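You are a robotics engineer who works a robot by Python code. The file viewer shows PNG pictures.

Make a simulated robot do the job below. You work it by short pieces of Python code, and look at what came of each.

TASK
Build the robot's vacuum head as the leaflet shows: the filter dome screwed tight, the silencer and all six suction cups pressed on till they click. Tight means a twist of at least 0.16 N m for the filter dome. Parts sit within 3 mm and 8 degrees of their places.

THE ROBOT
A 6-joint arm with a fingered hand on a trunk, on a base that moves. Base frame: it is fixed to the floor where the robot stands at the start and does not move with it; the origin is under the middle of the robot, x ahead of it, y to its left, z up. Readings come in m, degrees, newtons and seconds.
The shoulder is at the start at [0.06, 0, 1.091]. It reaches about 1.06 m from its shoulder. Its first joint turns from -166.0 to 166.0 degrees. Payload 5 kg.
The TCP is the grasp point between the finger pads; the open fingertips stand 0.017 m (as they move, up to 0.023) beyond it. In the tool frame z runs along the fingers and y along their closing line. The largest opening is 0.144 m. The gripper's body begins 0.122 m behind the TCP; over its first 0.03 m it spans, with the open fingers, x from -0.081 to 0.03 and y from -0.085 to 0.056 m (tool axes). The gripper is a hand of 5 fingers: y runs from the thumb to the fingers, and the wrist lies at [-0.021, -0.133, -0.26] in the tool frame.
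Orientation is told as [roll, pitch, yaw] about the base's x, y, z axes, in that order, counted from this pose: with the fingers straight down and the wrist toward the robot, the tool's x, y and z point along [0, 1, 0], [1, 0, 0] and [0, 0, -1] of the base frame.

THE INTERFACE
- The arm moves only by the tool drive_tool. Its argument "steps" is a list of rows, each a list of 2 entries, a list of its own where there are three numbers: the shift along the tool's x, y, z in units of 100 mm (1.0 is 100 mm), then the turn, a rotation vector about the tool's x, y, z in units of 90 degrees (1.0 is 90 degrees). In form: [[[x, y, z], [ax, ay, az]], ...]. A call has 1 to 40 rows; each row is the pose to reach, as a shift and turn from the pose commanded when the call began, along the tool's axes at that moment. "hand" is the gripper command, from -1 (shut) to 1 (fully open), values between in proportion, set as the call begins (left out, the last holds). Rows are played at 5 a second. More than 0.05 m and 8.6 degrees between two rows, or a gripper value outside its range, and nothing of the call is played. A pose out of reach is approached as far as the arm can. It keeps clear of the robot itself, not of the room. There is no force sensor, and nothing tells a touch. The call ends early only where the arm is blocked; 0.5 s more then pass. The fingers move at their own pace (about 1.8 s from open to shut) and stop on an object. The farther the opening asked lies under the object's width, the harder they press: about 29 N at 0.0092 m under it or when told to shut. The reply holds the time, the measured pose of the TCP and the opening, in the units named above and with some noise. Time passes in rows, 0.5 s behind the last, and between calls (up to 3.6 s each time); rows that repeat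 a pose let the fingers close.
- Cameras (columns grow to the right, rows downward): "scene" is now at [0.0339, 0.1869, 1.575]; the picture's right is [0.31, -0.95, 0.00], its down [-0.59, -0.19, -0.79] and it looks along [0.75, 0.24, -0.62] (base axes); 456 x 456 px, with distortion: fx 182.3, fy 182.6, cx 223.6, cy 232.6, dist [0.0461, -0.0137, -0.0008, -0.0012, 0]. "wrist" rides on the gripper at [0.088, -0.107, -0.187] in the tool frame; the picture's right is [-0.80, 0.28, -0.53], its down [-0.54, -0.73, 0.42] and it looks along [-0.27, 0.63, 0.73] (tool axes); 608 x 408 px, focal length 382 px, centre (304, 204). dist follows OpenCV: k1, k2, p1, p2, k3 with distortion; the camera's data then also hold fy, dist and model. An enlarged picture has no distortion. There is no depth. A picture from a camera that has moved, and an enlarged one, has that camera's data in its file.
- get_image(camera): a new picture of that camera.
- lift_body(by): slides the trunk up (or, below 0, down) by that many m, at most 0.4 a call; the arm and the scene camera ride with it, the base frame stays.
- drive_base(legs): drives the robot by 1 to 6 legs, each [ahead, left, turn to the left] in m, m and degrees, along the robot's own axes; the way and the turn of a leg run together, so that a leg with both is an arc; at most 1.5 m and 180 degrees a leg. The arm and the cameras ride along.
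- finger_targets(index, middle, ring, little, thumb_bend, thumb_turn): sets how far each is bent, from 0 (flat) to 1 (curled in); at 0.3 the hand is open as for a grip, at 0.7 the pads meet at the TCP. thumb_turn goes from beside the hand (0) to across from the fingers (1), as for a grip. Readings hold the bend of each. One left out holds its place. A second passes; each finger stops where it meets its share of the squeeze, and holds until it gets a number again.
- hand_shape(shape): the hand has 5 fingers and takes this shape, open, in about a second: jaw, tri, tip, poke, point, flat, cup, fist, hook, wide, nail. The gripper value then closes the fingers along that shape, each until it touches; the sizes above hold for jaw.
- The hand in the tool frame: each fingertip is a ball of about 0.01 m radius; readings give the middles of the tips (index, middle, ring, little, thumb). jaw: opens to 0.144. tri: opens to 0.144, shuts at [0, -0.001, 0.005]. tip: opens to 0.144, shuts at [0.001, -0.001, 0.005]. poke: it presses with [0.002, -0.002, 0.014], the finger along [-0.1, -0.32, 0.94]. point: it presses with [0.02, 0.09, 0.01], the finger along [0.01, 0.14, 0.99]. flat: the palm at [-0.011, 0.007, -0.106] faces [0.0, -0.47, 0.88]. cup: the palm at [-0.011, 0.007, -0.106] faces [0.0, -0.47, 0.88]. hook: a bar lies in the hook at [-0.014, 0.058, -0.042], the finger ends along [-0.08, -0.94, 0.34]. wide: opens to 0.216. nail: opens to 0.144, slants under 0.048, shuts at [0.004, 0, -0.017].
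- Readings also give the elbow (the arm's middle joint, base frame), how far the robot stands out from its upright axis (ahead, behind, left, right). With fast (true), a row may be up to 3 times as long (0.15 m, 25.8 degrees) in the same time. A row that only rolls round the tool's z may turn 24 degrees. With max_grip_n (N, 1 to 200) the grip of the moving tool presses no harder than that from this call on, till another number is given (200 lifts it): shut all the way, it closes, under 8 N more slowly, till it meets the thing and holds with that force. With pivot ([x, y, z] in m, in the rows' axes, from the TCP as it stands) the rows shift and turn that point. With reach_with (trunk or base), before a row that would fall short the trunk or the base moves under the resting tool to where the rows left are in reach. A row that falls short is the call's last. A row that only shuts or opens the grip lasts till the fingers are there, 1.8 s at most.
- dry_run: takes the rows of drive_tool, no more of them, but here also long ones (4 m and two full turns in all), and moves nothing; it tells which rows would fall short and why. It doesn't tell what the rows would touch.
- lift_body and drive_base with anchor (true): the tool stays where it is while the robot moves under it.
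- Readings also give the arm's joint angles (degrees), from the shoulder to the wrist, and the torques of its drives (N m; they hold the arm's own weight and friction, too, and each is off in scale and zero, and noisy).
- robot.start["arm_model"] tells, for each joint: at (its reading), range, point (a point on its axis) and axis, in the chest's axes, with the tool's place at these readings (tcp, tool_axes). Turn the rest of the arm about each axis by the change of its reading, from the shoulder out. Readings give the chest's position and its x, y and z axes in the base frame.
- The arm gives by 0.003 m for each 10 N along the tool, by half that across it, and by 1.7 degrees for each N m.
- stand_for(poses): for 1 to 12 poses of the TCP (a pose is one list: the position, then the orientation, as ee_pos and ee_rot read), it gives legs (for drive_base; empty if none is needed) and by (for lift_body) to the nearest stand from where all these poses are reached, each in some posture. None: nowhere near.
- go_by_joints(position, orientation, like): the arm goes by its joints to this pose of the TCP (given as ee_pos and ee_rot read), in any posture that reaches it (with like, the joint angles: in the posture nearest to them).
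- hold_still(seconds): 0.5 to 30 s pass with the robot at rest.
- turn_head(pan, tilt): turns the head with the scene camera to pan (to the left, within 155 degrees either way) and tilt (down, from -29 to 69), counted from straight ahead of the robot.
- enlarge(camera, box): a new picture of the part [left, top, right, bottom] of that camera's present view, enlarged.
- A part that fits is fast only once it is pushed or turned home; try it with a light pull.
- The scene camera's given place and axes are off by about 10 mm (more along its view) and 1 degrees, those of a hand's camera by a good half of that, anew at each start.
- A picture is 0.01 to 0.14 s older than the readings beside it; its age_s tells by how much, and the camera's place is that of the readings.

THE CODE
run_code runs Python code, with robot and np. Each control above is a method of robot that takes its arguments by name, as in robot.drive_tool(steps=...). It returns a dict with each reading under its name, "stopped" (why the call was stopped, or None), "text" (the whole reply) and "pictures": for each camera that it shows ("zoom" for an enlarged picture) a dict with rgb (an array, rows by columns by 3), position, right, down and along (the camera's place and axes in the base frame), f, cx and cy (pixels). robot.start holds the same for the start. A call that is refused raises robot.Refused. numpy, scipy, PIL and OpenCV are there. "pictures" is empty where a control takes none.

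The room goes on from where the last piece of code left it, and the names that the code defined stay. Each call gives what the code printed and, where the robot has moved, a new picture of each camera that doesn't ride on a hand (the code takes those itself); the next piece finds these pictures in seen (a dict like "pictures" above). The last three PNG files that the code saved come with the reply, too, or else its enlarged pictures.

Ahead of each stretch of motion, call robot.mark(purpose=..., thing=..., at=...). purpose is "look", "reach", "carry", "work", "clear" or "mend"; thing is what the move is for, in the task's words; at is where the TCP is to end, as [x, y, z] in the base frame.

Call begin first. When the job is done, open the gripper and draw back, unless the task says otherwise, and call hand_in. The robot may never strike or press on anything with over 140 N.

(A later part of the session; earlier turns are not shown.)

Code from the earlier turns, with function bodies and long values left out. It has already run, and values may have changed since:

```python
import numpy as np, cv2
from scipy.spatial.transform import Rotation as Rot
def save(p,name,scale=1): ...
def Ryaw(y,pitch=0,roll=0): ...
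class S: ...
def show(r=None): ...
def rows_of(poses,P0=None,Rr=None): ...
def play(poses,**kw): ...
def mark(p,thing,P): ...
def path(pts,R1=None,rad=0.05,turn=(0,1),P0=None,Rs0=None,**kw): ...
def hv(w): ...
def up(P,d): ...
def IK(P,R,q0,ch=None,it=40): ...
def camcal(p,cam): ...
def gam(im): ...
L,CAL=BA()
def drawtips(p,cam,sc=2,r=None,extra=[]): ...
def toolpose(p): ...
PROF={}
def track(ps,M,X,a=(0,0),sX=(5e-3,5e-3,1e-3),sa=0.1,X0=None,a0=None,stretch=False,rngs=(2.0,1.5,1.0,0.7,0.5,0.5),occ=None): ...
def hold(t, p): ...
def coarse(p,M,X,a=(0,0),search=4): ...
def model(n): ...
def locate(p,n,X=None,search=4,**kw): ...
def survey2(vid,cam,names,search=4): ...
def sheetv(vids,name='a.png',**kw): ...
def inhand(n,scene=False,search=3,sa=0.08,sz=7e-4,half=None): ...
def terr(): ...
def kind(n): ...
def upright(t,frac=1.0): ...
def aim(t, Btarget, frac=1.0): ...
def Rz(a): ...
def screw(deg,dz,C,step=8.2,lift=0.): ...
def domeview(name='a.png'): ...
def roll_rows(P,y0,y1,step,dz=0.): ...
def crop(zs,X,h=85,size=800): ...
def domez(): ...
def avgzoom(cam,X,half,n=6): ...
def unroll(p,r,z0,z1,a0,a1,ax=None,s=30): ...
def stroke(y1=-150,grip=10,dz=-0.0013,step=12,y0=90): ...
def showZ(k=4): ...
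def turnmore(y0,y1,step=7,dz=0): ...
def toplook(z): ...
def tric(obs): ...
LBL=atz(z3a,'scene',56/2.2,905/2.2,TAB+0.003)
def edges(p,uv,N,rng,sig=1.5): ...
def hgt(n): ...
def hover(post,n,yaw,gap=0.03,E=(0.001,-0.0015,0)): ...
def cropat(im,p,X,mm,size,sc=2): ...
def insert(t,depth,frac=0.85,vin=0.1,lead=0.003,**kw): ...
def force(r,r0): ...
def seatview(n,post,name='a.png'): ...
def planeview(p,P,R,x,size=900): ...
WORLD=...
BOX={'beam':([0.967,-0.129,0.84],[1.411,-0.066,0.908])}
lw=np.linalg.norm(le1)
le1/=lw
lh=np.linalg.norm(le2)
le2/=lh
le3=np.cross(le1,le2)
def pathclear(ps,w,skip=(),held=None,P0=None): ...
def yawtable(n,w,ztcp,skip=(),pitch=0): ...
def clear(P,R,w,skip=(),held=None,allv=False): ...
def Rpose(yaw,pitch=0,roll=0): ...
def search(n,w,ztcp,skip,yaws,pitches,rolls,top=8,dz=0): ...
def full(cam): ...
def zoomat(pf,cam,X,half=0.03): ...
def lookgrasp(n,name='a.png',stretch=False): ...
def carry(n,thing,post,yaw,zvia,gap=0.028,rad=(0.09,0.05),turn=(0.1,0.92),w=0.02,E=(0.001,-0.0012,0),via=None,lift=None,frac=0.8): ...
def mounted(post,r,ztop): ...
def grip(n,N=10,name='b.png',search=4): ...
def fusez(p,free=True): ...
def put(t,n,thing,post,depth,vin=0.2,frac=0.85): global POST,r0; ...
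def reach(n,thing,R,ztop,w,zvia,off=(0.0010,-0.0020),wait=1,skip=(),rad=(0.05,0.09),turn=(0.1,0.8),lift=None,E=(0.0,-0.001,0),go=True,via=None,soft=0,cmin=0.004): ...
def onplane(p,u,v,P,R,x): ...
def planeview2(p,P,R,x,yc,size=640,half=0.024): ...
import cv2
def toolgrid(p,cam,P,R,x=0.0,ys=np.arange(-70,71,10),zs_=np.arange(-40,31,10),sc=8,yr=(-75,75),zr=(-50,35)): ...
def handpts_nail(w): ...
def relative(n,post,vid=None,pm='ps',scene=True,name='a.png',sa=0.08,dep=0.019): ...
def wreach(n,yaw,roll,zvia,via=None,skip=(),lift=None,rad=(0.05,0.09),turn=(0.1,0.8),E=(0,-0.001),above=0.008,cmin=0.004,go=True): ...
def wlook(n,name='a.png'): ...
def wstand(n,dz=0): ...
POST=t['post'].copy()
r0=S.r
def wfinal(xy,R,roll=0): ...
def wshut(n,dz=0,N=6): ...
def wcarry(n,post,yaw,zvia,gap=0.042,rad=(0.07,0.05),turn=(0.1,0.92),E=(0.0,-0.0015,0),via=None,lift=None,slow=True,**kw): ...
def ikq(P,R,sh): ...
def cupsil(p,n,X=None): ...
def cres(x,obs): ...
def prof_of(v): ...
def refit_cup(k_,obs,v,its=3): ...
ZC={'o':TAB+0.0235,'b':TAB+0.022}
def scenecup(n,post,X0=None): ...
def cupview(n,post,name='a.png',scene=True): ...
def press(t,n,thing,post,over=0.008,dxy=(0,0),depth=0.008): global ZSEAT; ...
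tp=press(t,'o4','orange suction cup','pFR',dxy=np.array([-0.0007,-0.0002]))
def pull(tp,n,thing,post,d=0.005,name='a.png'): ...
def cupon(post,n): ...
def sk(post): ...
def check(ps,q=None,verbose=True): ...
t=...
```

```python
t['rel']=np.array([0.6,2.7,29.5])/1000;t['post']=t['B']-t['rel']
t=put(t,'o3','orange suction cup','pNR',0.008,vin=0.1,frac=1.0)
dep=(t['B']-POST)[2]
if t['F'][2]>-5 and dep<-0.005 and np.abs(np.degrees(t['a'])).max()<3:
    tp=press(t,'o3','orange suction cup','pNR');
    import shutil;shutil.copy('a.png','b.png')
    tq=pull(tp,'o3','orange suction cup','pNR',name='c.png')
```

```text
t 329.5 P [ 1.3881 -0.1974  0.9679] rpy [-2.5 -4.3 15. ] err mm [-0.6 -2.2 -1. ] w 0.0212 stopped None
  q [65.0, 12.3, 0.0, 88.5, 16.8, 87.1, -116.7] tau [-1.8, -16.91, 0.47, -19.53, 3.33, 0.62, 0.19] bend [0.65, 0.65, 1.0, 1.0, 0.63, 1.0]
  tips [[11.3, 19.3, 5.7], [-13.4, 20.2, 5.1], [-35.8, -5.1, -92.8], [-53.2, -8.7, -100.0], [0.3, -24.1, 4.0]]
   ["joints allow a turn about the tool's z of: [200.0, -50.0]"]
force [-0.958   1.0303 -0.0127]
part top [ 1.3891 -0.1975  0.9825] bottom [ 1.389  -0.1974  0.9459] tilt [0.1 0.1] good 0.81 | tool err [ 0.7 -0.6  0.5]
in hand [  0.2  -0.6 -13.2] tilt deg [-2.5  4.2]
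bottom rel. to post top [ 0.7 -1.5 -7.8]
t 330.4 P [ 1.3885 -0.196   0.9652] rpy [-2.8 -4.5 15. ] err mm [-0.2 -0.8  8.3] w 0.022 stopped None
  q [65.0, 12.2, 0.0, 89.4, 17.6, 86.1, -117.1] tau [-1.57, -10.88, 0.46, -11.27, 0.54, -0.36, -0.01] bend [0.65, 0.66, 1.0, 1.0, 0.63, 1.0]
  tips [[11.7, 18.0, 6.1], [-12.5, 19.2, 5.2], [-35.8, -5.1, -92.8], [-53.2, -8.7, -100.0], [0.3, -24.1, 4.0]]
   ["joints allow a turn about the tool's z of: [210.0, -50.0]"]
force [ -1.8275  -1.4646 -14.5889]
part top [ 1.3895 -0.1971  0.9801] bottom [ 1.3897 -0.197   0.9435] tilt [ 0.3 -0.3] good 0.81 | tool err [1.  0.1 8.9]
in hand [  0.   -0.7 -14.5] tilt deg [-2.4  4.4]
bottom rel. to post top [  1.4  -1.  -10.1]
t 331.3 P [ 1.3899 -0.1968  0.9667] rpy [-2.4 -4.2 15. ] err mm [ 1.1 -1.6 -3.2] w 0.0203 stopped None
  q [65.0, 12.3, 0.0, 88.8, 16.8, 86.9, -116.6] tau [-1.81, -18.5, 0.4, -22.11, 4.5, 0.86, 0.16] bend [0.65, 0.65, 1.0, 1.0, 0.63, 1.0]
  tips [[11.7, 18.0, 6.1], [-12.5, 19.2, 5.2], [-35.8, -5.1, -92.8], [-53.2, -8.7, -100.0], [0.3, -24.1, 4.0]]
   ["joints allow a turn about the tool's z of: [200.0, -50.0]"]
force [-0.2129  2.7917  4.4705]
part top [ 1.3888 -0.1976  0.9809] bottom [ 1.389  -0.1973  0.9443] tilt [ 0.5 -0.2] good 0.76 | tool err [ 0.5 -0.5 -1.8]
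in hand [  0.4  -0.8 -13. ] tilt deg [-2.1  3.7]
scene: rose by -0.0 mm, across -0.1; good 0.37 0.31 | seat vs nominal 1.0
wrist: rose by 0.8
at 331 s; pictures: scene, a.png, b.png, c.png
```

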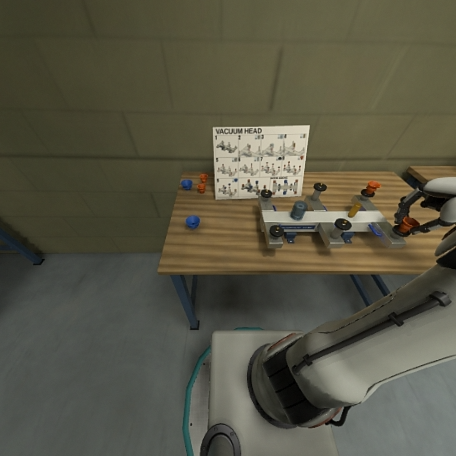

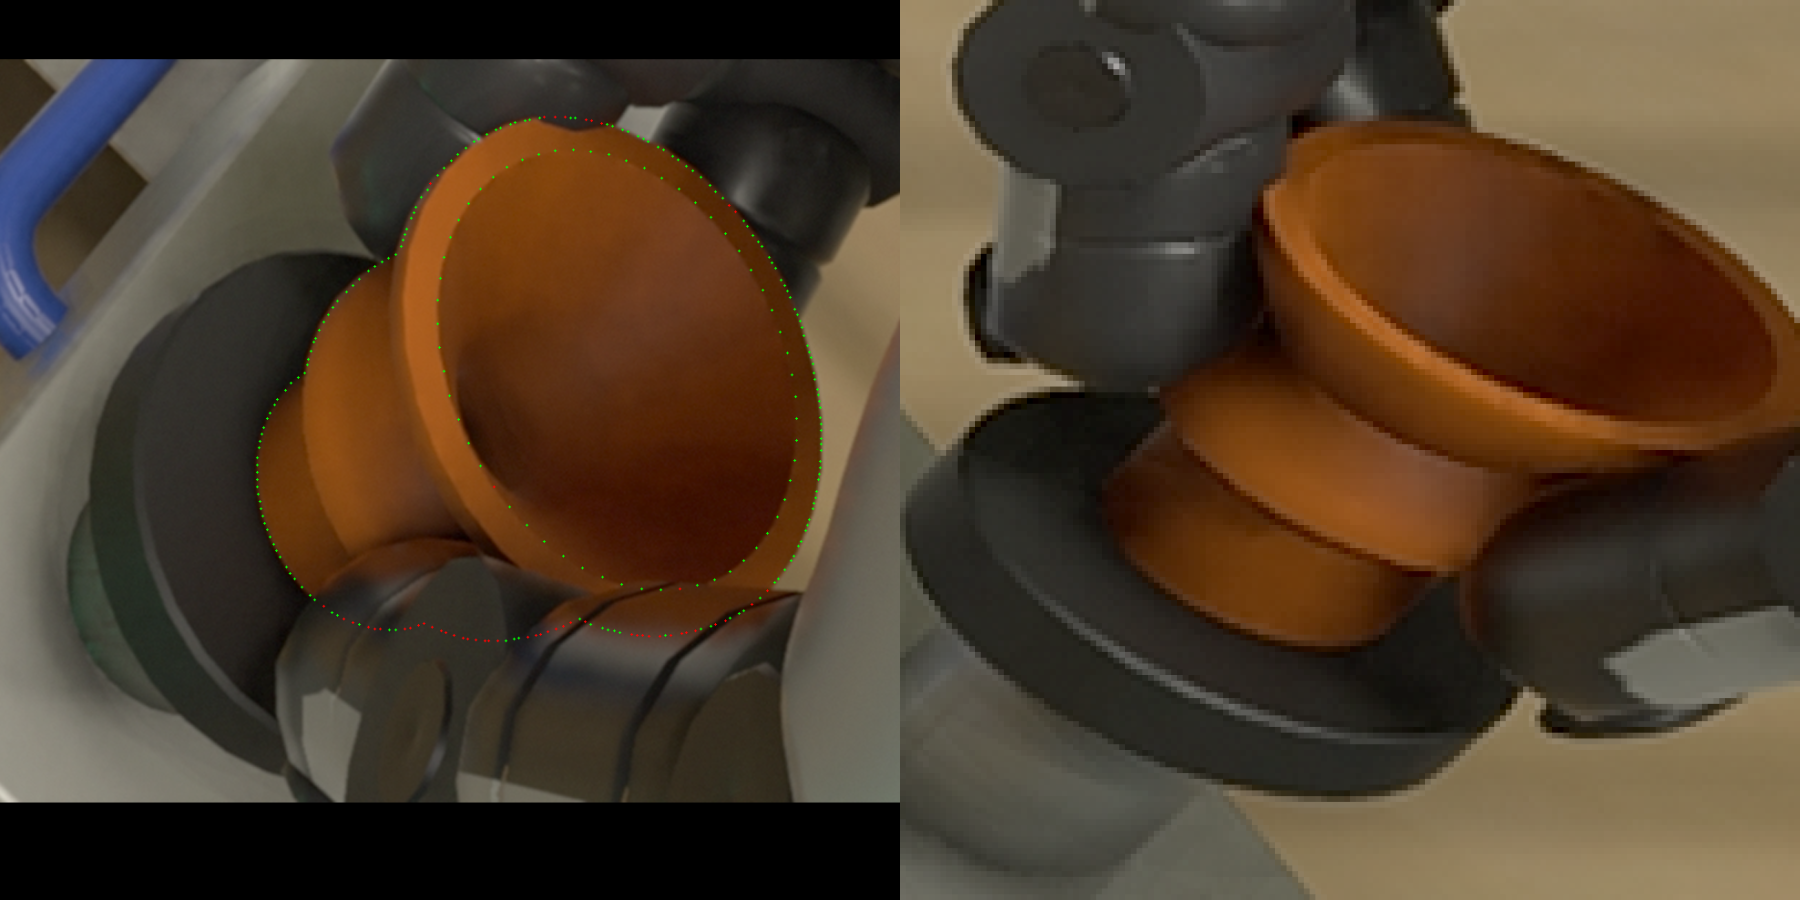

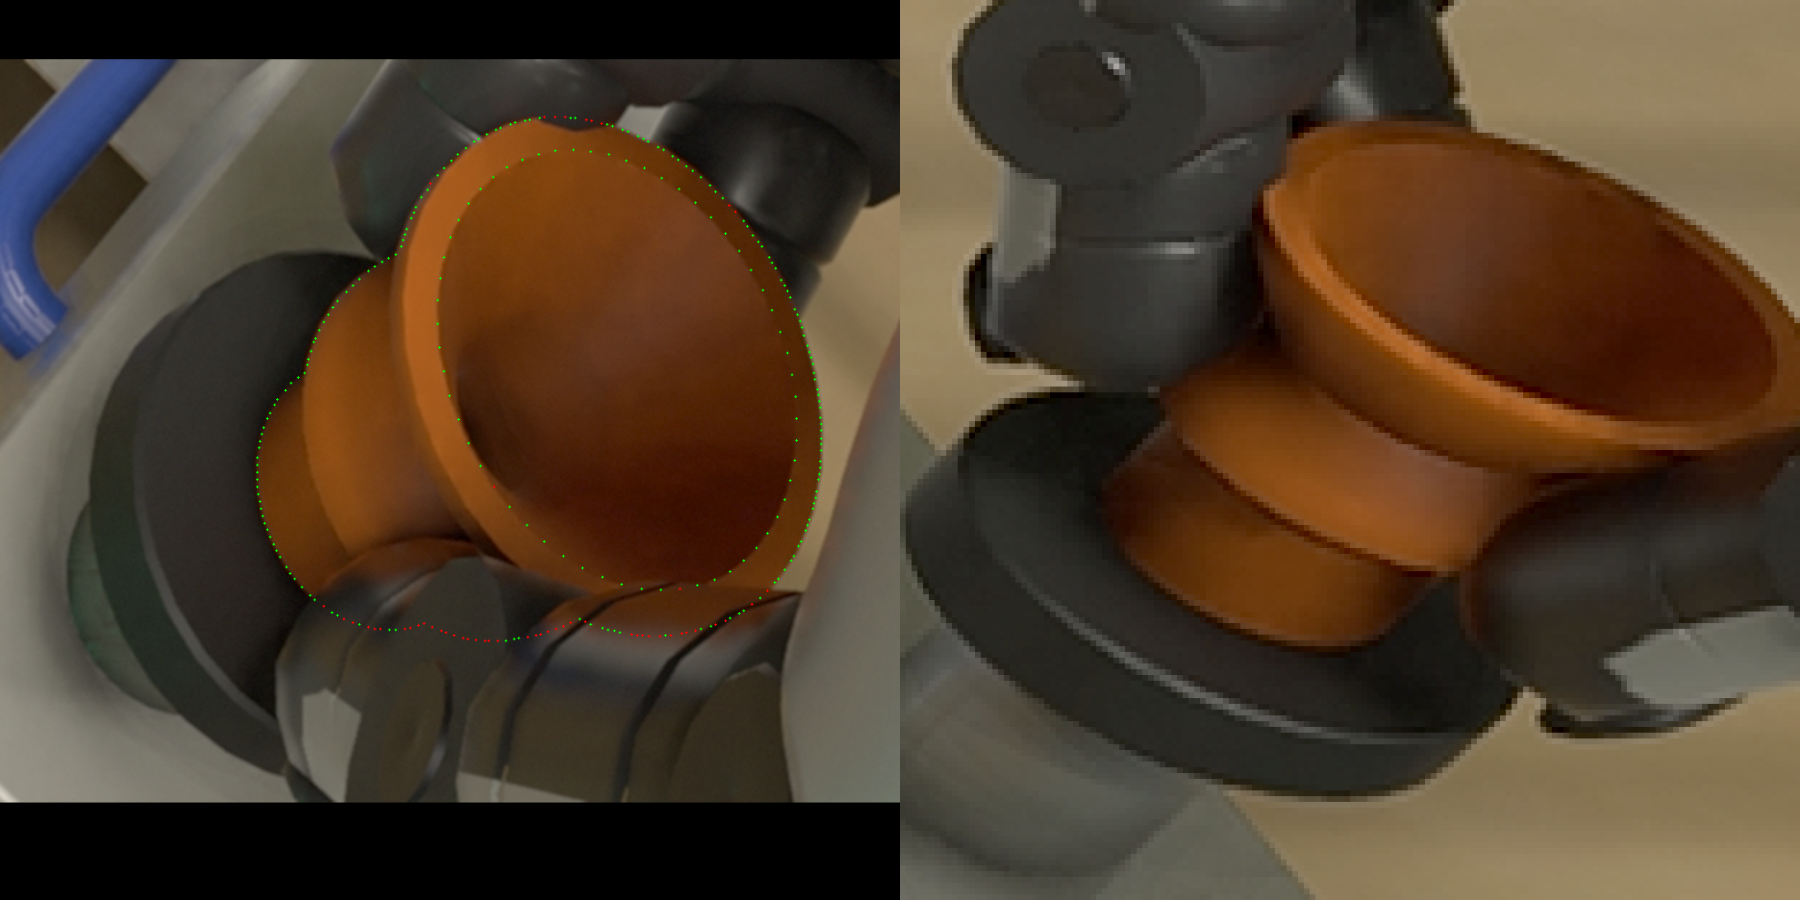

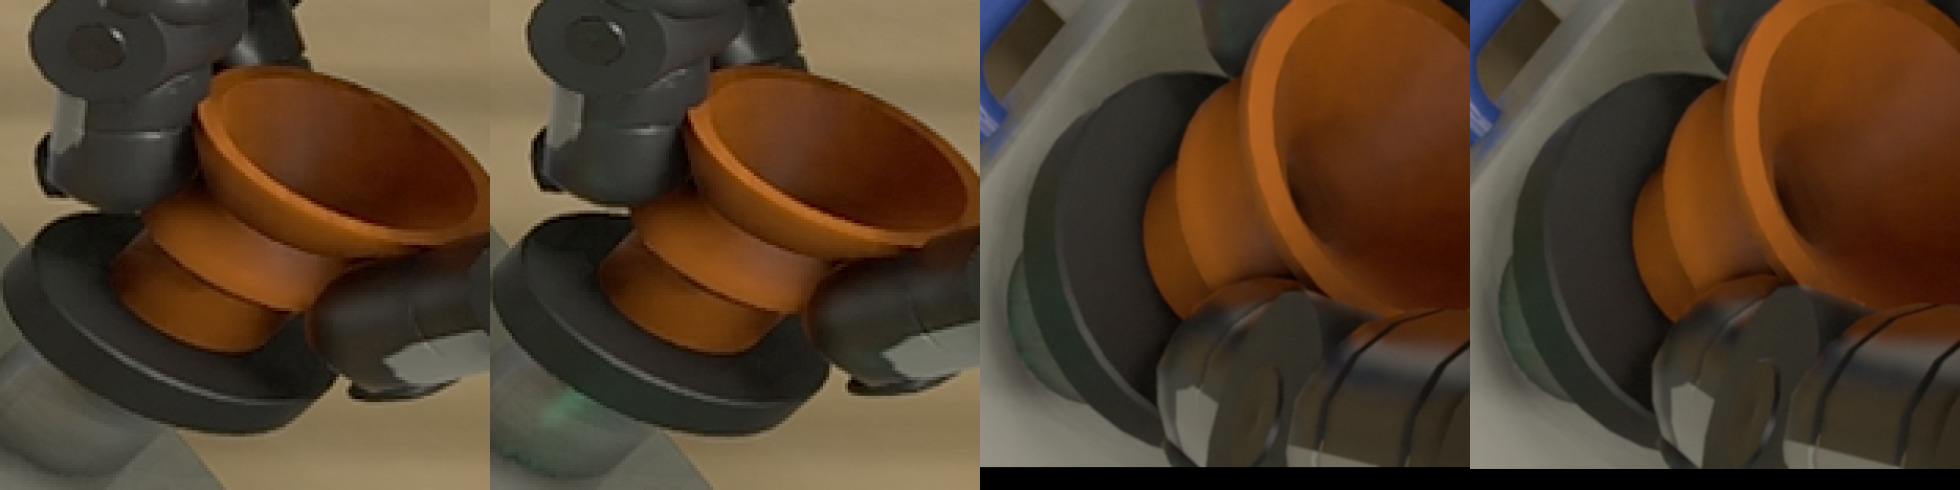

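```python
def gapfit(ps_,n,post,Xc=None,name=None):
    # cup and washer fitted in the same pictures; returns cup bottom minus washer top, from each picture at equal height
    out=[];ims=[]
    for p in ps_:
        Xw=L[post]-[0,0,0.012];o=camcal(p,p['cam'])[1];d=Xw-o;g=d[:2]/d[2];u=-d[:2]/np.linalg.norm(d[:2])
        fc=locate(p,n,Xw+[0,0,hgt(n)],search=3)
        occ=lambda p_,X,uv:((X[:,:2]-Xw[:2])@u>-0.004)&(np.linalg.norm(X[:,:2]-Xw[:2],axis=1)>0.018)
        fw=track(p,{'prof':PROF['w']['prof'],'top':[22.3]},np.r_[fc['X'][:2],Xw[2]],sX=(2e-3,2e-3,1e-5),sa=1e-5,rngs=(2,1.5,0.8,0.5),occ=occ)
        m=(fc['X']-fw['X'])[:2];out.append((m,g));print(p['cam'],'cup minus washer',np.round(m*1000,1),'g',np.round(g,2),'=> gap if centred %.1f'%(-1000*(m@g)/(g@g)))
        ims+=[cropat(fc['big'],p,Xw+[0,0,0.01],36,490),cropat(fw['vis'][0],p,Xw+[0,0,0.01],36,490)]
    if len(out)>1:
        A=np.vstack([np.c_[np.eye(2),-g] for m,g in out]);x=np.linalg.lstsq(A,np.concatenate([m for m,g in out]),rcond=None)[0];print('offset, gap',np.round(x*1000,1))
    if name: save(np.hstack(ims),name)
zw=avgzoom('wrist',L['pNR'],0.04,2);zs=avgzoom('scene',L['pNR'],0.05,4)
gapfit([zw,zs],'o3','pNR',name='a.png')
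zs=avgzoom('scene',L['pFR'],0.05,4);gapfit([zs],'o4','pFR',name='b.png')
```

```text
wrist cup minus washer [0.3 1.4] g [-0.3  -0.68] => gap if centred 1.9
scene cup minus washer [0.9 0.9] g [-1.33 -0.92] => gap if centred 0.8
offset, gap [0.3 0.8 0.4]
scene cup minus washer [1.2 0.3] g [-1.33 -1.37] => gap if centred 0.5
at 331 s; pictures: a.png, b.png
```

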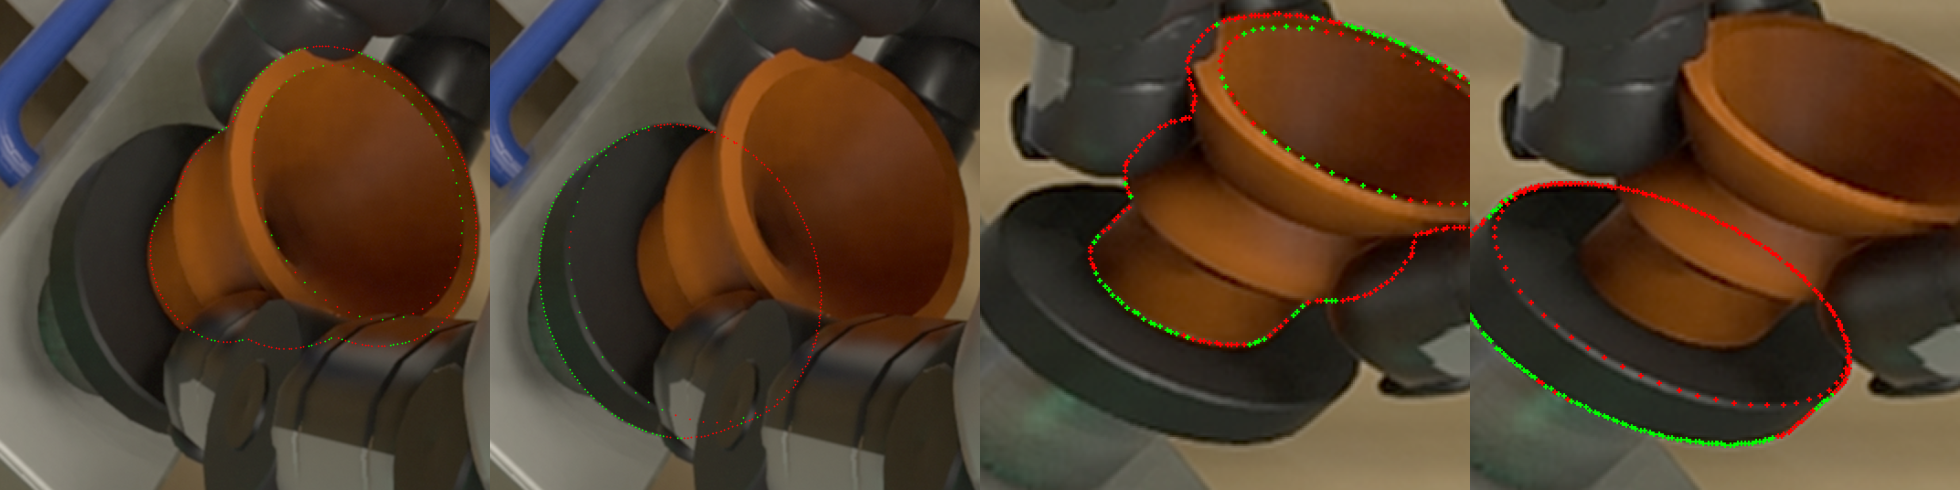

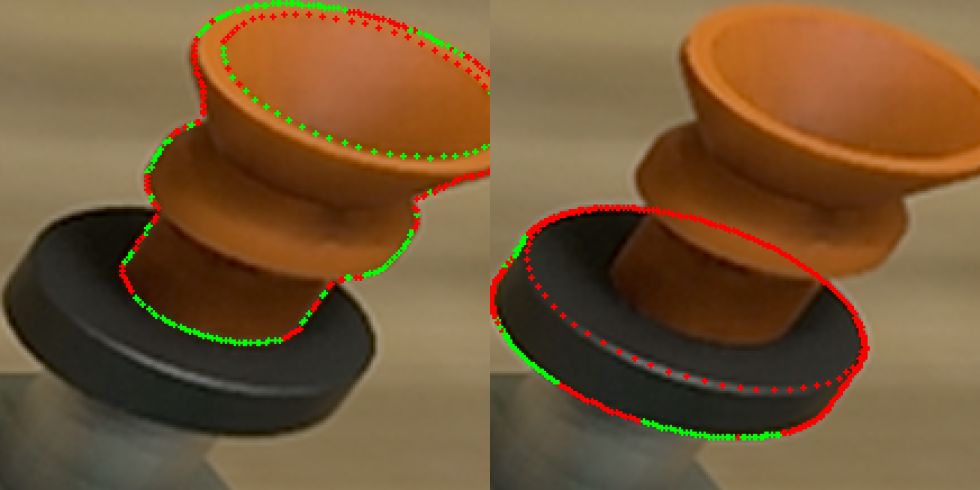

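```python
cupon('pNR','o')
def search2(n,w,skip,yaws,pitches,rolls,cmin,top=8):
    res=[]
    for y in yaws:
        for p in pitches:
            for ro in rolls:
                R=Rpose(y,p,ro);P=np.r_[L[n][:2],ZC[n[0]]-0.005]-R@[0.001,-0.0005,0.005]
                c=min(clear(P+[0,0,h],R,w,(n,)+tuple(skip))[0] for h in (0,0.02,0.04))
                if c>cmin: res.append((np.hypot(p-3,ro-3),-c,y,p,ro,P))
    k=0
    for l,c,y,p,ro,P in sorted(res,key=lambda r:r[:2]):
        q,e,sv=IK(up(P,0.04),Rpose(y,p,ro),np.array([-21,50,0,40,-13,50,-17.]),it=80)
        if e<1e-4 and q[3]>20:
            print(n,(y,p,ro),'lean %.0f'%l,np.round(q),clear(P,Rpose(y,p,ro),w,(n,)+tuple(skip),allv=True));k+=1
            if k>=top: break
search2('o2',0.052,(),range(-30,41,5),[0,3,6,9],[3,6,9,12,15],0.009)
search2('o1',0.052,('o2',),range(-20,41,5),[0,3,6,9],[3,6,9,12,15,18],0.010)
print(LBL,le1,le2,le3,lw,lh)
```

```text
o2 (10, 3, 12) lean 9 [-24.  33.   0.  70. -40.  49.  12.] {'o1': 12, 'leaflet': 13, 'b1': 16, 'plate': 41}
o2 (15, 3, 12) lean 9 [-23.  32.   0.  72. -35.  45.   5.] {'b1': 12, 'o1': 12, 'leaflet': 14, 'plate': 38}
o2 (5, 3, 12) lean 9 [-25.  34.   0.  68. -45.  53.  17.] {'leaflet': 12, 'o1': 12, 'b1': 20, 'plate': 41}
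o2 (10, 6, 12) lean 9 [-24.  31.   0.  75. -42.  44.  17.] {'o1': 14, 'leaflet': 14, 'b1': 15, 'plate': 40}
o2 (15, 6, 12) lean 9 [-23.  30.   0.  76. -36.  40.   9.] {'b1': 12, 'leaflet': 14, 'o1': 14, 'plate': 37}
o2 (15, 0, 12) lean 9 [-23.  35.   0.  67. -34.  51.   1.] {'o1': 11, 'b1': 11, 'leaflet': 15, 'plate': 39}
o2 (10, 0, 12) lean 9 [-24.  36.   0.  65. -39.  55.   7.] {'o1': 10, 'leaflet': 13, 'b1': 16, 'plate': 42}
o2 (5, 0, 12) lean 9 [-25.  37.   0.  63. -44.  59.  12.] {'o1': 10, 'leaflet': 11, 'b1': 20, 'plate': 40}
o1 (0, 3, 15) lean 12 [-23.  62.   0.  21. -51.  77.   1.] {'leaflet': 19, 'b1': 33, 'plate': 34, 'wall': 52}
o1 (5, 3, 15) lean 12 [-23.  57.   0.  31. -46.  69.   0.] {'leaflet': 17, 'b1': 37, 'plate': 37, 'wall': 52}
o1 (10, 3, 15) lean 12 [-22.  54.   0.  36. -41.  63.  -3.] {'leaflet': 14, 'plate': 37, 'b1': 42, 'wall': 53}
o1 (15, 3, 15) lean 12 [-21.  52.   0.  40. -36.  59.  -8.] {'leaflet': 10, 'plate': 34, 'b1': 46, 'wall': 54}
o1 (-5, 6, 15) lean 12 [-25.  59.   0.  28. -55.  73.  11.] {'leaflet': 21, 'b1': 28, 'plate': 33, 'wall': 55}
o1 (0, 6, 15) lean 12 [-24.  54.   0.  36. -51.  66.  10.] {'leaflet': 18, 'b1': 32, 'plate': 36, 'wall': 54}
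o1 (10, 0, 15) lean 12 [-22.  62.   0.  20. -42.  75. -11.] {'leaflet': 16, 'plate': 38, 'b1': 42, 'wall': 50}
o1 (5, 6, 15) lean 12 [-23.  51.   0.  41. -46.  60.   7.] {'leaflet': 15, 'b1': 37, 'plate': 39, 'wall': 55}
[0.7811 0.107  0.8271] [0.9984 0.0573 0.    ] [-0.0281  0.4904  0.871 ] [ 0.0499 -0.8696  0.4912] 0.41987163473114975 0.29941690824957756
at 331 s; pictures: none, as the robot has not moved
```

```python
def creach(n,thing,R,w,pts,rad,skip=(),turn=(0.1,0.8),go=True,cmin=0.006,off=(0.001,-0.0005),E=(0,-0.001,0),**kw):
    G=np.r_[L[n][:2],ZC[n[0]]-0.005]-R@[off[0],off[1],0.005]-np.array(E)
    pts=[np.array(p,float) if not callable(p) else p(G) for p in pts]
    ps=[(S.P,S.R)]+path(pts+[G],R,rad=rad,turn=turn,**kw);ok=check(ps);c=pathclear(ps[2:],w,(n,)+tuple(skip),P0=ps[1])
    own=min(clear(a+(b-a)*x,R,w,tuple(k for k in WORLD if k!=n)+tuple(BOX))[0] for (a,_),(b,_) in zip(ps[-5:-1],ps[-4:]) for x in (0.25,0.5,0.75,1));print('own/leaflet clearance %.1f'%(own*1000))
    tx=robot.dry_run(steps=rows_of(ps))['text'].split('\n')[0];print(tx[:200])
    S.off=np.array([off[0],off[1],0])
    if go and ok and c>cmin and tx.startswith('every'):
        mark('reach',thing,G);play(ps,hand=hv(w));show();return True
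    print('NOT MOVED');return False
A=dict(n='o2',thing='orange suction cup',R=Rpose(11,5,13),w=0.054,pts=[np.r_[S.P[:2],1.035],(1.19,-0.11,1.04),(0.95,-0.06,1.02),(0.72,0.04,0.96),lambda G:G+[-0.004,-0.002,0.06]],rad=[0.04,0.08,0.08,0.06,0.035],skip=sk('pNR'))
creach(**A,go=False)
```

```text
rows 25 ik err 0.0000 min sv 0.052 max step [ 8.  7.  0.  7.  8.  5. 12.] end [-24.  33.   0.  76. -44.  40.  20.] min j2 -17 min j6 40 j4 74..112
least clearance 12 mm to o1
own/leaflet clearance 7.5
every row is in reach
NOT MOVED
at 331 s; pictures: scene
```

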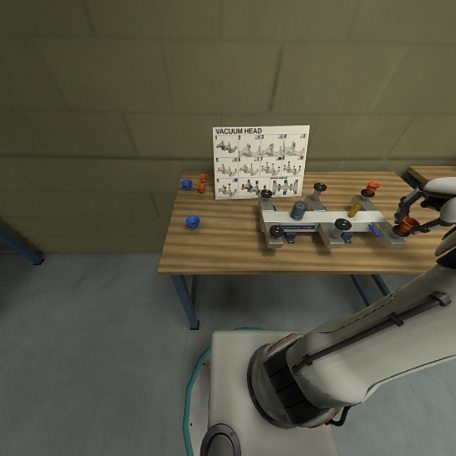

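```python
if creach(**A):
    f=lookgrasp('o2')
    zs=avgzoom('scene',L['o2']+[0,0,0.04],0.11,3);save(cv2.resize(gam(zs['rgb']),(900,900)),'b.png')
```

```text
rows 25 ik err 0.0000 min sv 0.052 max step [ 8.  7.  0.  7.  8.  5. 12.] end [-24.  33.   0.  76. -44.  40.  20.] min j2 -17 min j6 40 j4 74..112
least clearance 12 mm to o1
own/leaflet clearance 7.5
every row is in reach
t 338.3 P [0.7138 0.1661 0.8456] rpy [-13.1  -4.7  12.1] err mm [ 1.1 -0.4 -2.1] w 0.0541 stopped None
  q [-23.9, 32.8, 0.0, 77.2, -43.8, 40.1, 19.4] tau [-0.2, -23.91, 0.54, -20.67, -1.29, -1.82, 0.11] bend [0.55, 0.55, 0.95, 0.96, 0.55, 1.0]
  tips [[13.1, 36.9, 6.5], [-12.8, 37.6, 6.0], [-35.3, -10.0, -79.0], [-50.8, -12.1, -88.3], [0.3, -39.2, 4.0]]
   ["joints allow a turn about the tool's z of: [80.0, -70.0]"]
o2 seen off by [-1.2 -1.2] good 0.89 st [-0.  0.] in tool [  0.2  -0.  -13.5] corr [-3.1 -1.7  0. ] tool err [ 2.  -0.4 -0.1]
at 338 s; pictures: scene, a.png, b.png
```

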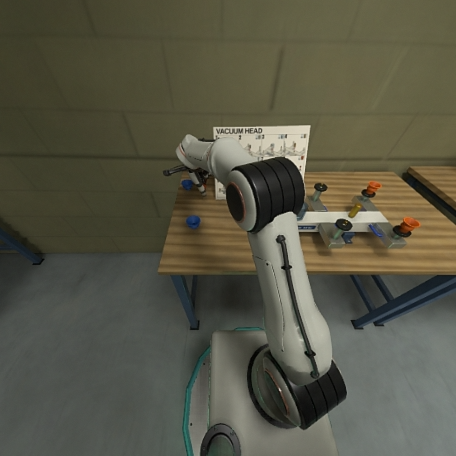

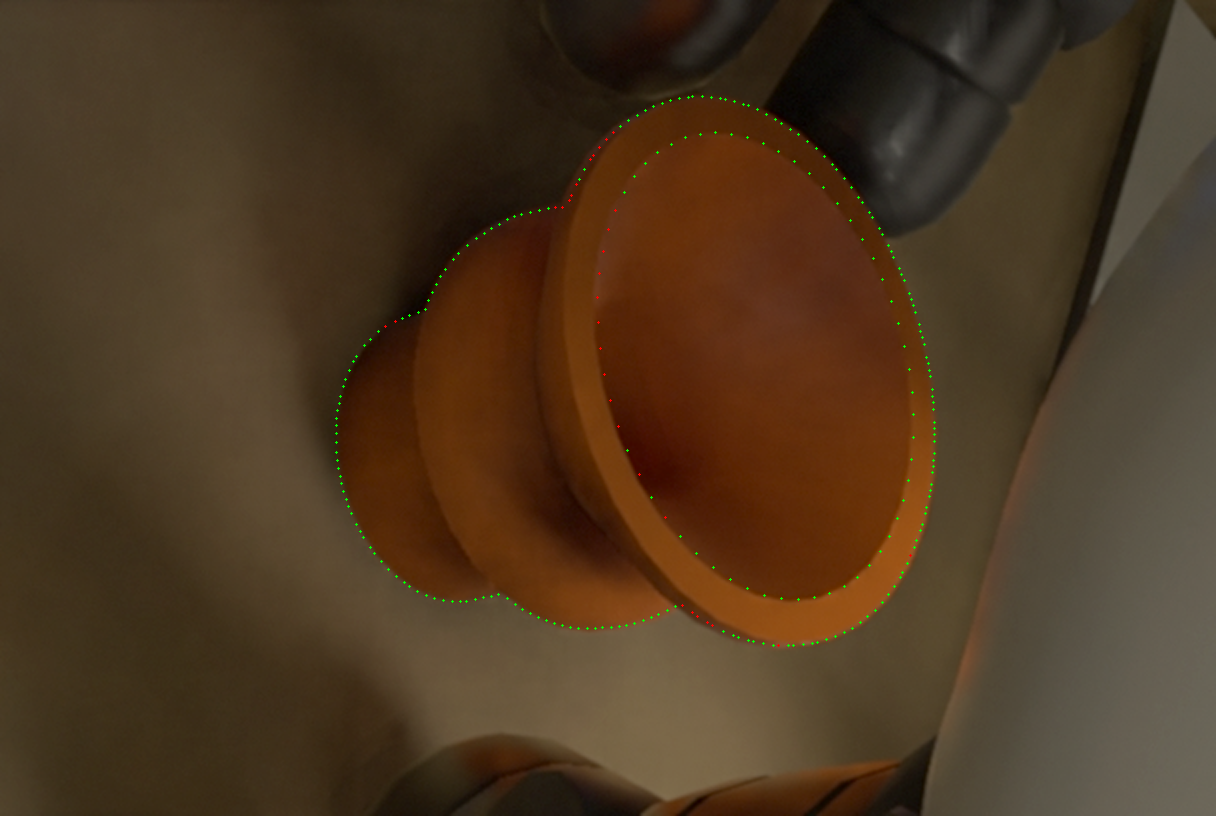

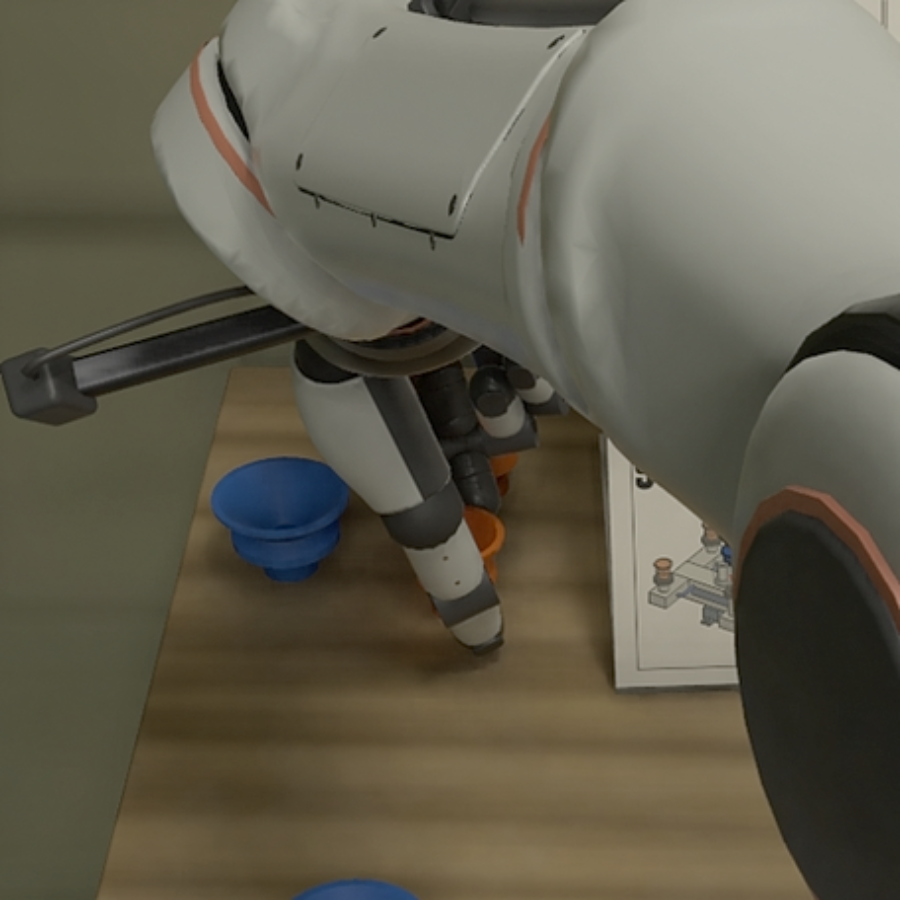

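```python
S.corr=S.corr*0.75
t=grip('o2',15);t=inhand('o2',sz=2e-3,sa=0.2);save(t['vis'][0],'b.png')
```

```text
t 339.2 P [0.7105 0.1629 0.8466] rpy [-13.1  -4.7  12.1] err mm [ 0.1 -2.3 -1.1] w 0.0337 stopped None
  q [-24.1, 32.6, 0.0, 77.3, -44.1, 40.3, 19.7] tau [-0.81, -23.4, 0.54, -20.77, -1.36, -1.75, 0.06] bend [0.62, 0.61, 0.95, 0.96, 0.6, 1.0]
  tips [[13.3, 23.4, 5.8], [-13.2, 25.7, 5.7], [-35.3, -10.0, -79.0], [-50.8, -12.1, -88.3], [0.9, -29.7, 3.5]]
   ["joints allow a turn about the tool's z of: [80.0, -80.0]"]
part top [0.7133 0.1631 0.8606] bottom [0.7137 0.1634 0.824 ] tilt [ 0.4 -0.7] good 0.82 | tool err [2.6 0.4 0. ]
in hand [ -2.8  -1.4 -12.7] tilt deg [-12.3   4.4]
part top [0.7135 0.1633 0.8604] bottom [0.7139 0.1636 0.8238] tilt [ 0.5 -0.7] good 0.83 | tool err [2.6 0.4 0. ]
in hand [ -2.9  -1.3 -12.5] tilt deg [-12.3   4.4]
at 339 s; pictures: scene, b.png
```

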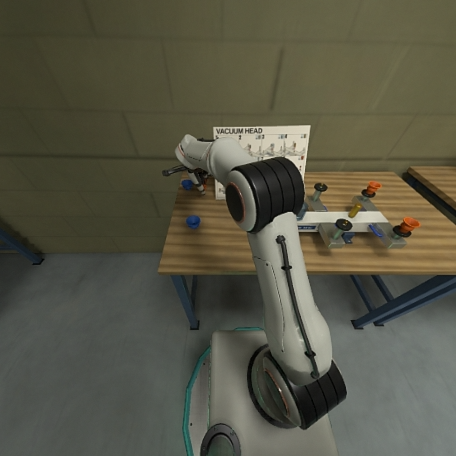

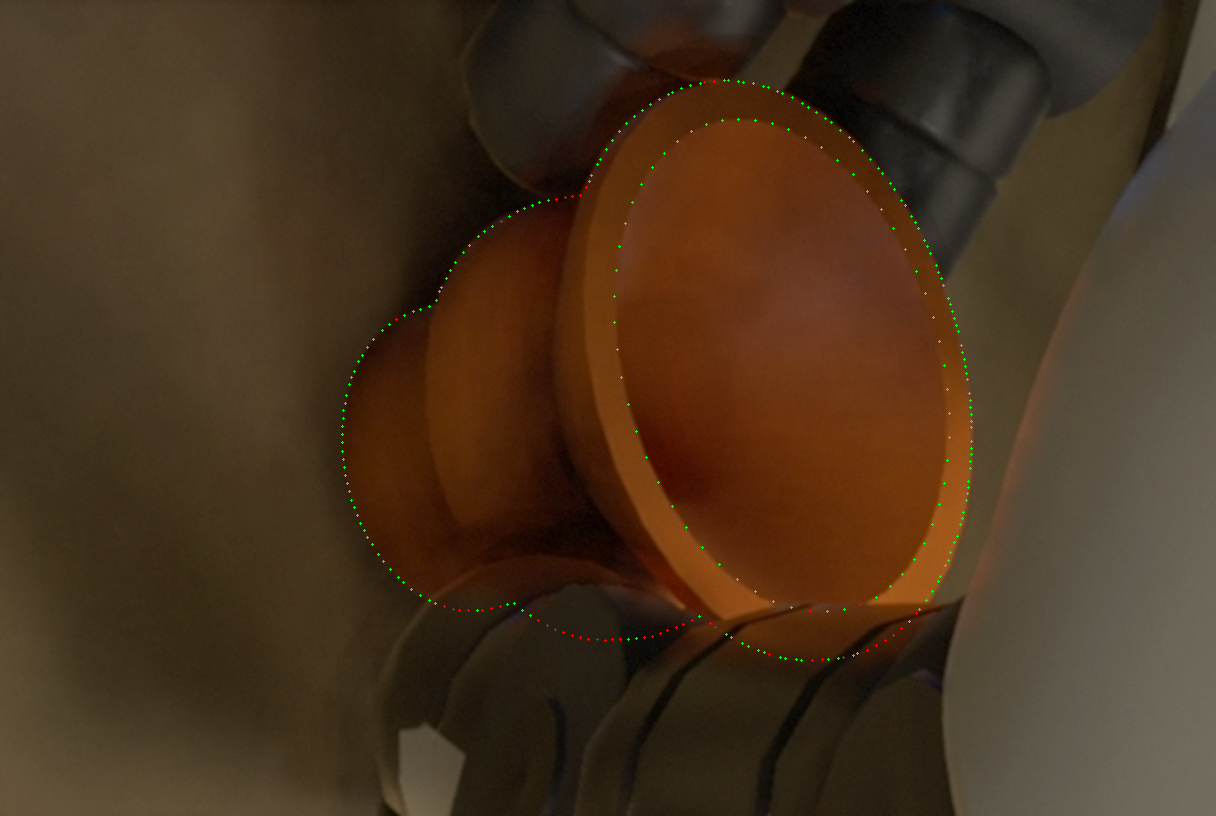

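```python
t=inhand('o2',sz=2e-3,sa=0.2);z=avgzoom('wrist',t['X']-[0,0,0.015],0.045,2)
save(np.hstack([cv2.resize(t['vis'][0],(990,664)),cv2.resize(drawtips(z,'wrist'),(990,664))]),'b.png')
```

```text
part top [0.7135 0.1634 0.8603] bottom [0.7139 0.1637 0.8237] tilt [ 0.4 -0.7] good 0.79 | tool err [2.6 0.4 0. ]
in hand [ -2.9  -1.2 -12.4] tilt deg [-12.3   4.4]
at 339 s; pictures: b.png
```

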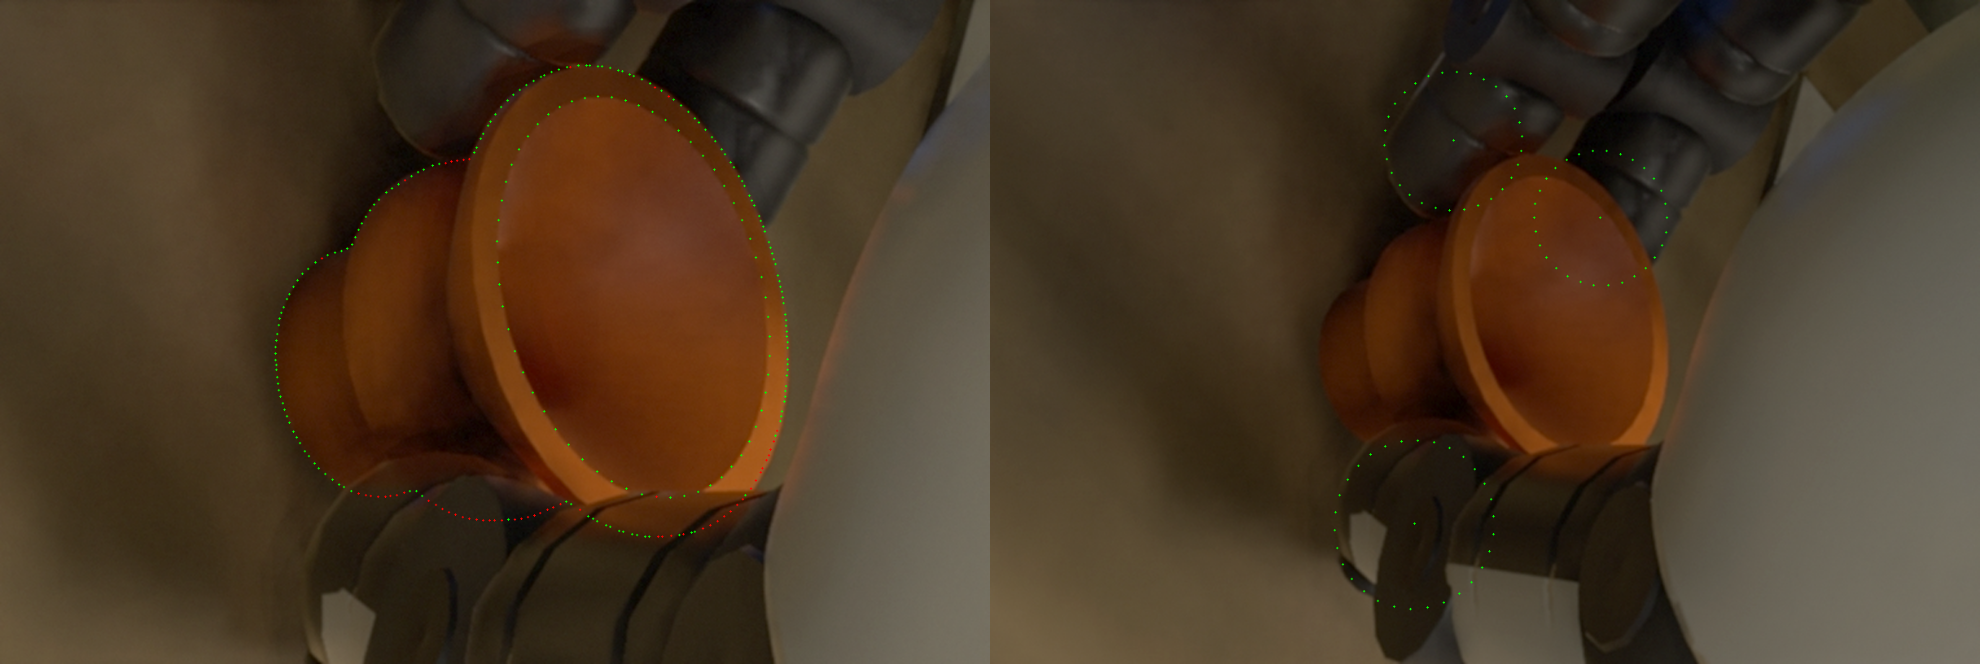

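```python
play([(S.P,S.R)],hand=-1,max_grip_n=15);show()
t=inhand('o2',sz=2e-3,sa=0.2);z=avgzoom('wrist',t['X']-[0,0,0.015],0.045,2)
save(np.hstack([cv2.resize(t['vis'][0],(990,664)),cv2.resize(drawtips(z,'wrist'),(990,664))]),'b.png')
```

```text
t 340.1 P [0.7106 0.163  0.8465] rpy [-13.1  -4.7  12.1] err mm [ 0.2 -2.2 -1.2] w 0.0223 stopped None
  q [-24.1, 32.6, 0.0, 77.3, -44.1, 40.3, 19.7] tau [-0.6, -23.75, 0.77, -21.14, -1.44, -1.75, 0.21] bend [0.64, 0.64, 0.98, 0.99, 0.63, 1.0]
  tips [[12.9, 19.3, 7.3], [-12.3, 21.5, 5.4], [-36.0, -10.1, -84.0], [-51.0, -10.7, -93.8], [0.6, -24.0, 4.4]]
   ["joints allow a turn about the tool's z of: [80.0, -80.0]"]
part top [0.714  0.1652 0.861 ] bottom [0.7156 0.1657 0.8244] tilt [ 0.7 -2.6] good 0.63 | tool err [ 2.7  0.3 -0.1]
in hand [ -3.8   0.6 -12.8] tilt deg [-10.4   4.5]
at 340 s; pictures: scene, b.png
```

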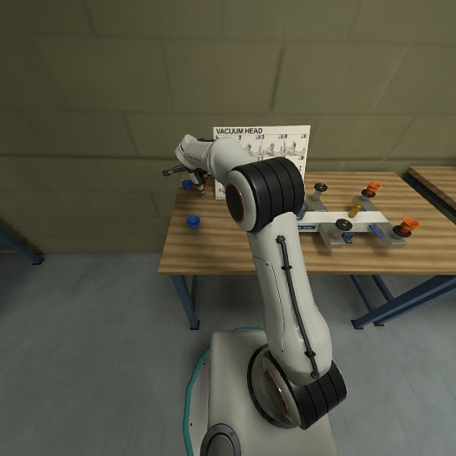

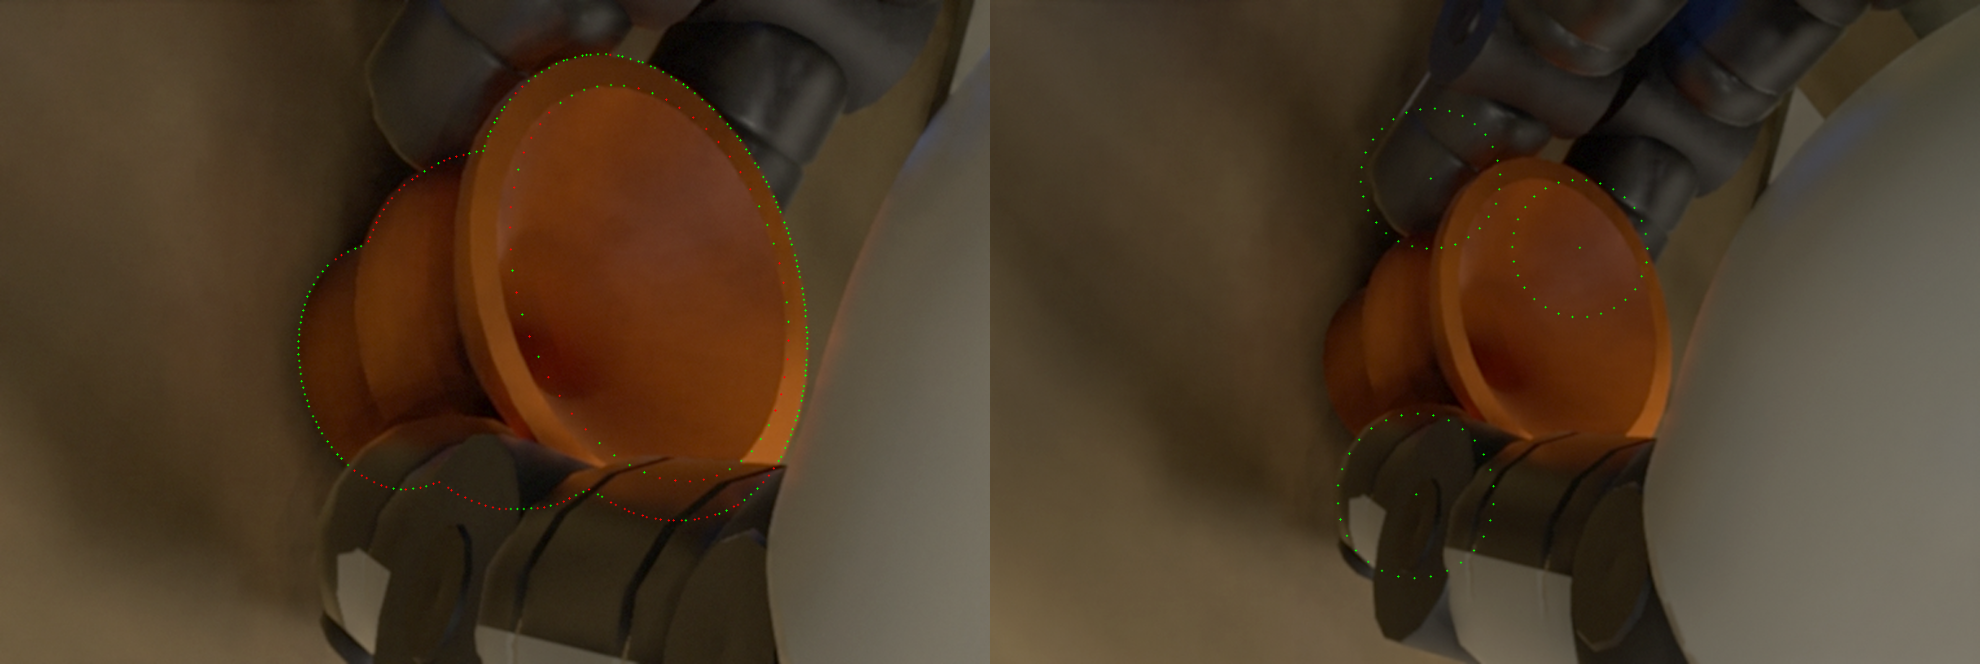

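```python
def inhand2(n,sz=1e-3):
    wf=full('wrist');P,R=toolpose(wf);X=P+R@S.hX;M=model(n);hh=hgt(n);rr=np.array(M['prof'])[:,0].max()/1000
    z=zoomat(wf,'wrist',X-[0,0,hh/2],rr+0.012);best=None
    for dx,dy in ((0,0),(.06,0),(-.06,0),(0,.06),(0,-.06),(.12,0)):
        ax=R@(S.hA+[dx,dy,0]);ax/=np.linalg.norm(ax);a=np.array([-ax[1],ax[0]]);X0=X+R@[dx,dy,0]*0.014
        t=track([z],M,coarse(z,M,X0,a,3),a,sX=(5e-3,5e-3,sz),sa=0.2,X0=X,rngs=(1.5,1.0,0.7,0.5,0.4))
        if best is None or t['good']>best['good']: best=t
        if best['good']>0.78: break
    t=best;t['B']=t['X']-t['Rn'][:,2]*hh;t['P']=P;t['R']=R;t['z']=z
    print('part top',t['X'],'bottom',t['B'],'tilt',np.round(np.degrees(t['a']),1),'good %.2f'%t['good'],'| tool err',np.round((P-S.P)*1000,1));hold(t,z);return t
inhand1=inhand
def inhand(n,sz=7e-4,**kw): return inhand2(n,sz)
t=inhand('o2');save(t['vis'][0],'b.png')
def ccarry(n,thing,post,yaw,pts,rad,gap=0.03,turn=(0.3,0.95),E=(0,-0.0012,0),go=True,w=0.025,**kw):
    R=Ryaw(yaw);R=Rot.align_vectors([[0,0,1.]],[R@S.hA])[0].as_matrix()@R
    H=L[post]+[0,0,gap]-R@(S.hX-S.hA*hgt(n))-np.array(E)
    pts=[np.array(p,float) if not callable(p) else p(H) for p in pts]
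    ps=path(pts+[H],R,rad=rad,turn=turn,**kw);ok=check(ps);c=pathclear(ps,w,(n,),held=(0.012,hgt(n)))
    tx=robot.dry_run(steps=rows_of(ps))['text'].split('\n')[0];print(tx[:200])
    print('at the seat',clear(H-[0,0,gap+0.012],R,0.06,sk(post),allv=True))
    if go and ok and c>0.006 and tx.startswith('every'): mark('carry',thing,H);play(ps);show();return True
    print('NOT MOVED');return False
if t['good']>0.7 and ccarry('o2','orange suction cup','pFL',40,[S.P+[-0.002,-0.004,0.06],(0.73,0.04,0.96),(0.87,-0.01,1.015),lambda H:up(H,0.012)],[0.035,0.06,0.06,0.03]):
    t=relative('o2','pFL',pm='pw',dep=0.0115)
```

```text
part top [0.7132 0.1641 0.8612] bottom [0.7156 0.1658 0.8247] tilt [ 2.7 -3.8] good 0.77 | tool err [ 2.7  0.3 -0.1]
in hand [ -2.9  -0.4 -13.4] tilt deg [-8.9  2.9]
rows 13 ik err 0.0000 min sv 0.053 max step [ 8.  7.  0.  8. 12.  6. 18.] end [ 13.   0.   0.  97.  15.  64. -86.] min j2 -5 min j6 40 j4 75..102
least clearance 13 mm to b1
every row is in reach
at the seat {'armL': 40, 'beam': 52, 'dome': 53, 'leaflet': 121}
t 343.8 P [0.9885 0.0014 1.0045] rpy [-8.9 -2.6 40.3] err mm [ 1.2 -2.3 -1.4] w 0.0216 stopped None
  q [13.4, 0.4, 0.0, 97.1, 14.9, 64.6, -86.3] tau [-0.92, -14.81, 0.59, -20.67, 2.2, -0.79, 0.18] bend [0.65, 0.65, 1.0, 1.0, 0.63, 1.0]
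  tips [[12.9, 19.3, 7.3], [-12.4, 19.2, 4.8], [-35.3, -6.2, -93.3], [-51.8, -8.2, -100.2], [0.6, -24.0, 4.4]]
   ["joints allow a turn about the tool's z of: [180.0, -70.0]"]
part top [0.9899 0.0017 1.0198] bottom [0.9905 0.0018 0.9832] tilt [ 0.1 -1. ] good 0.76 | tool err [ 1.2 -1.4  0.4]
in hand [ -2.8  -0.7 -13.2] tilt deg [-8.  3.]
scene rel [ 1.1  0.1 30.3]
wrist rel [ 1.1 -0.2 30.3] post seen off by [ 0.7 -0.2] good 0.60 => rel [ 1.1 -0.2 30.3]
at 344 s; pictures: scene, b.png, a.png
```

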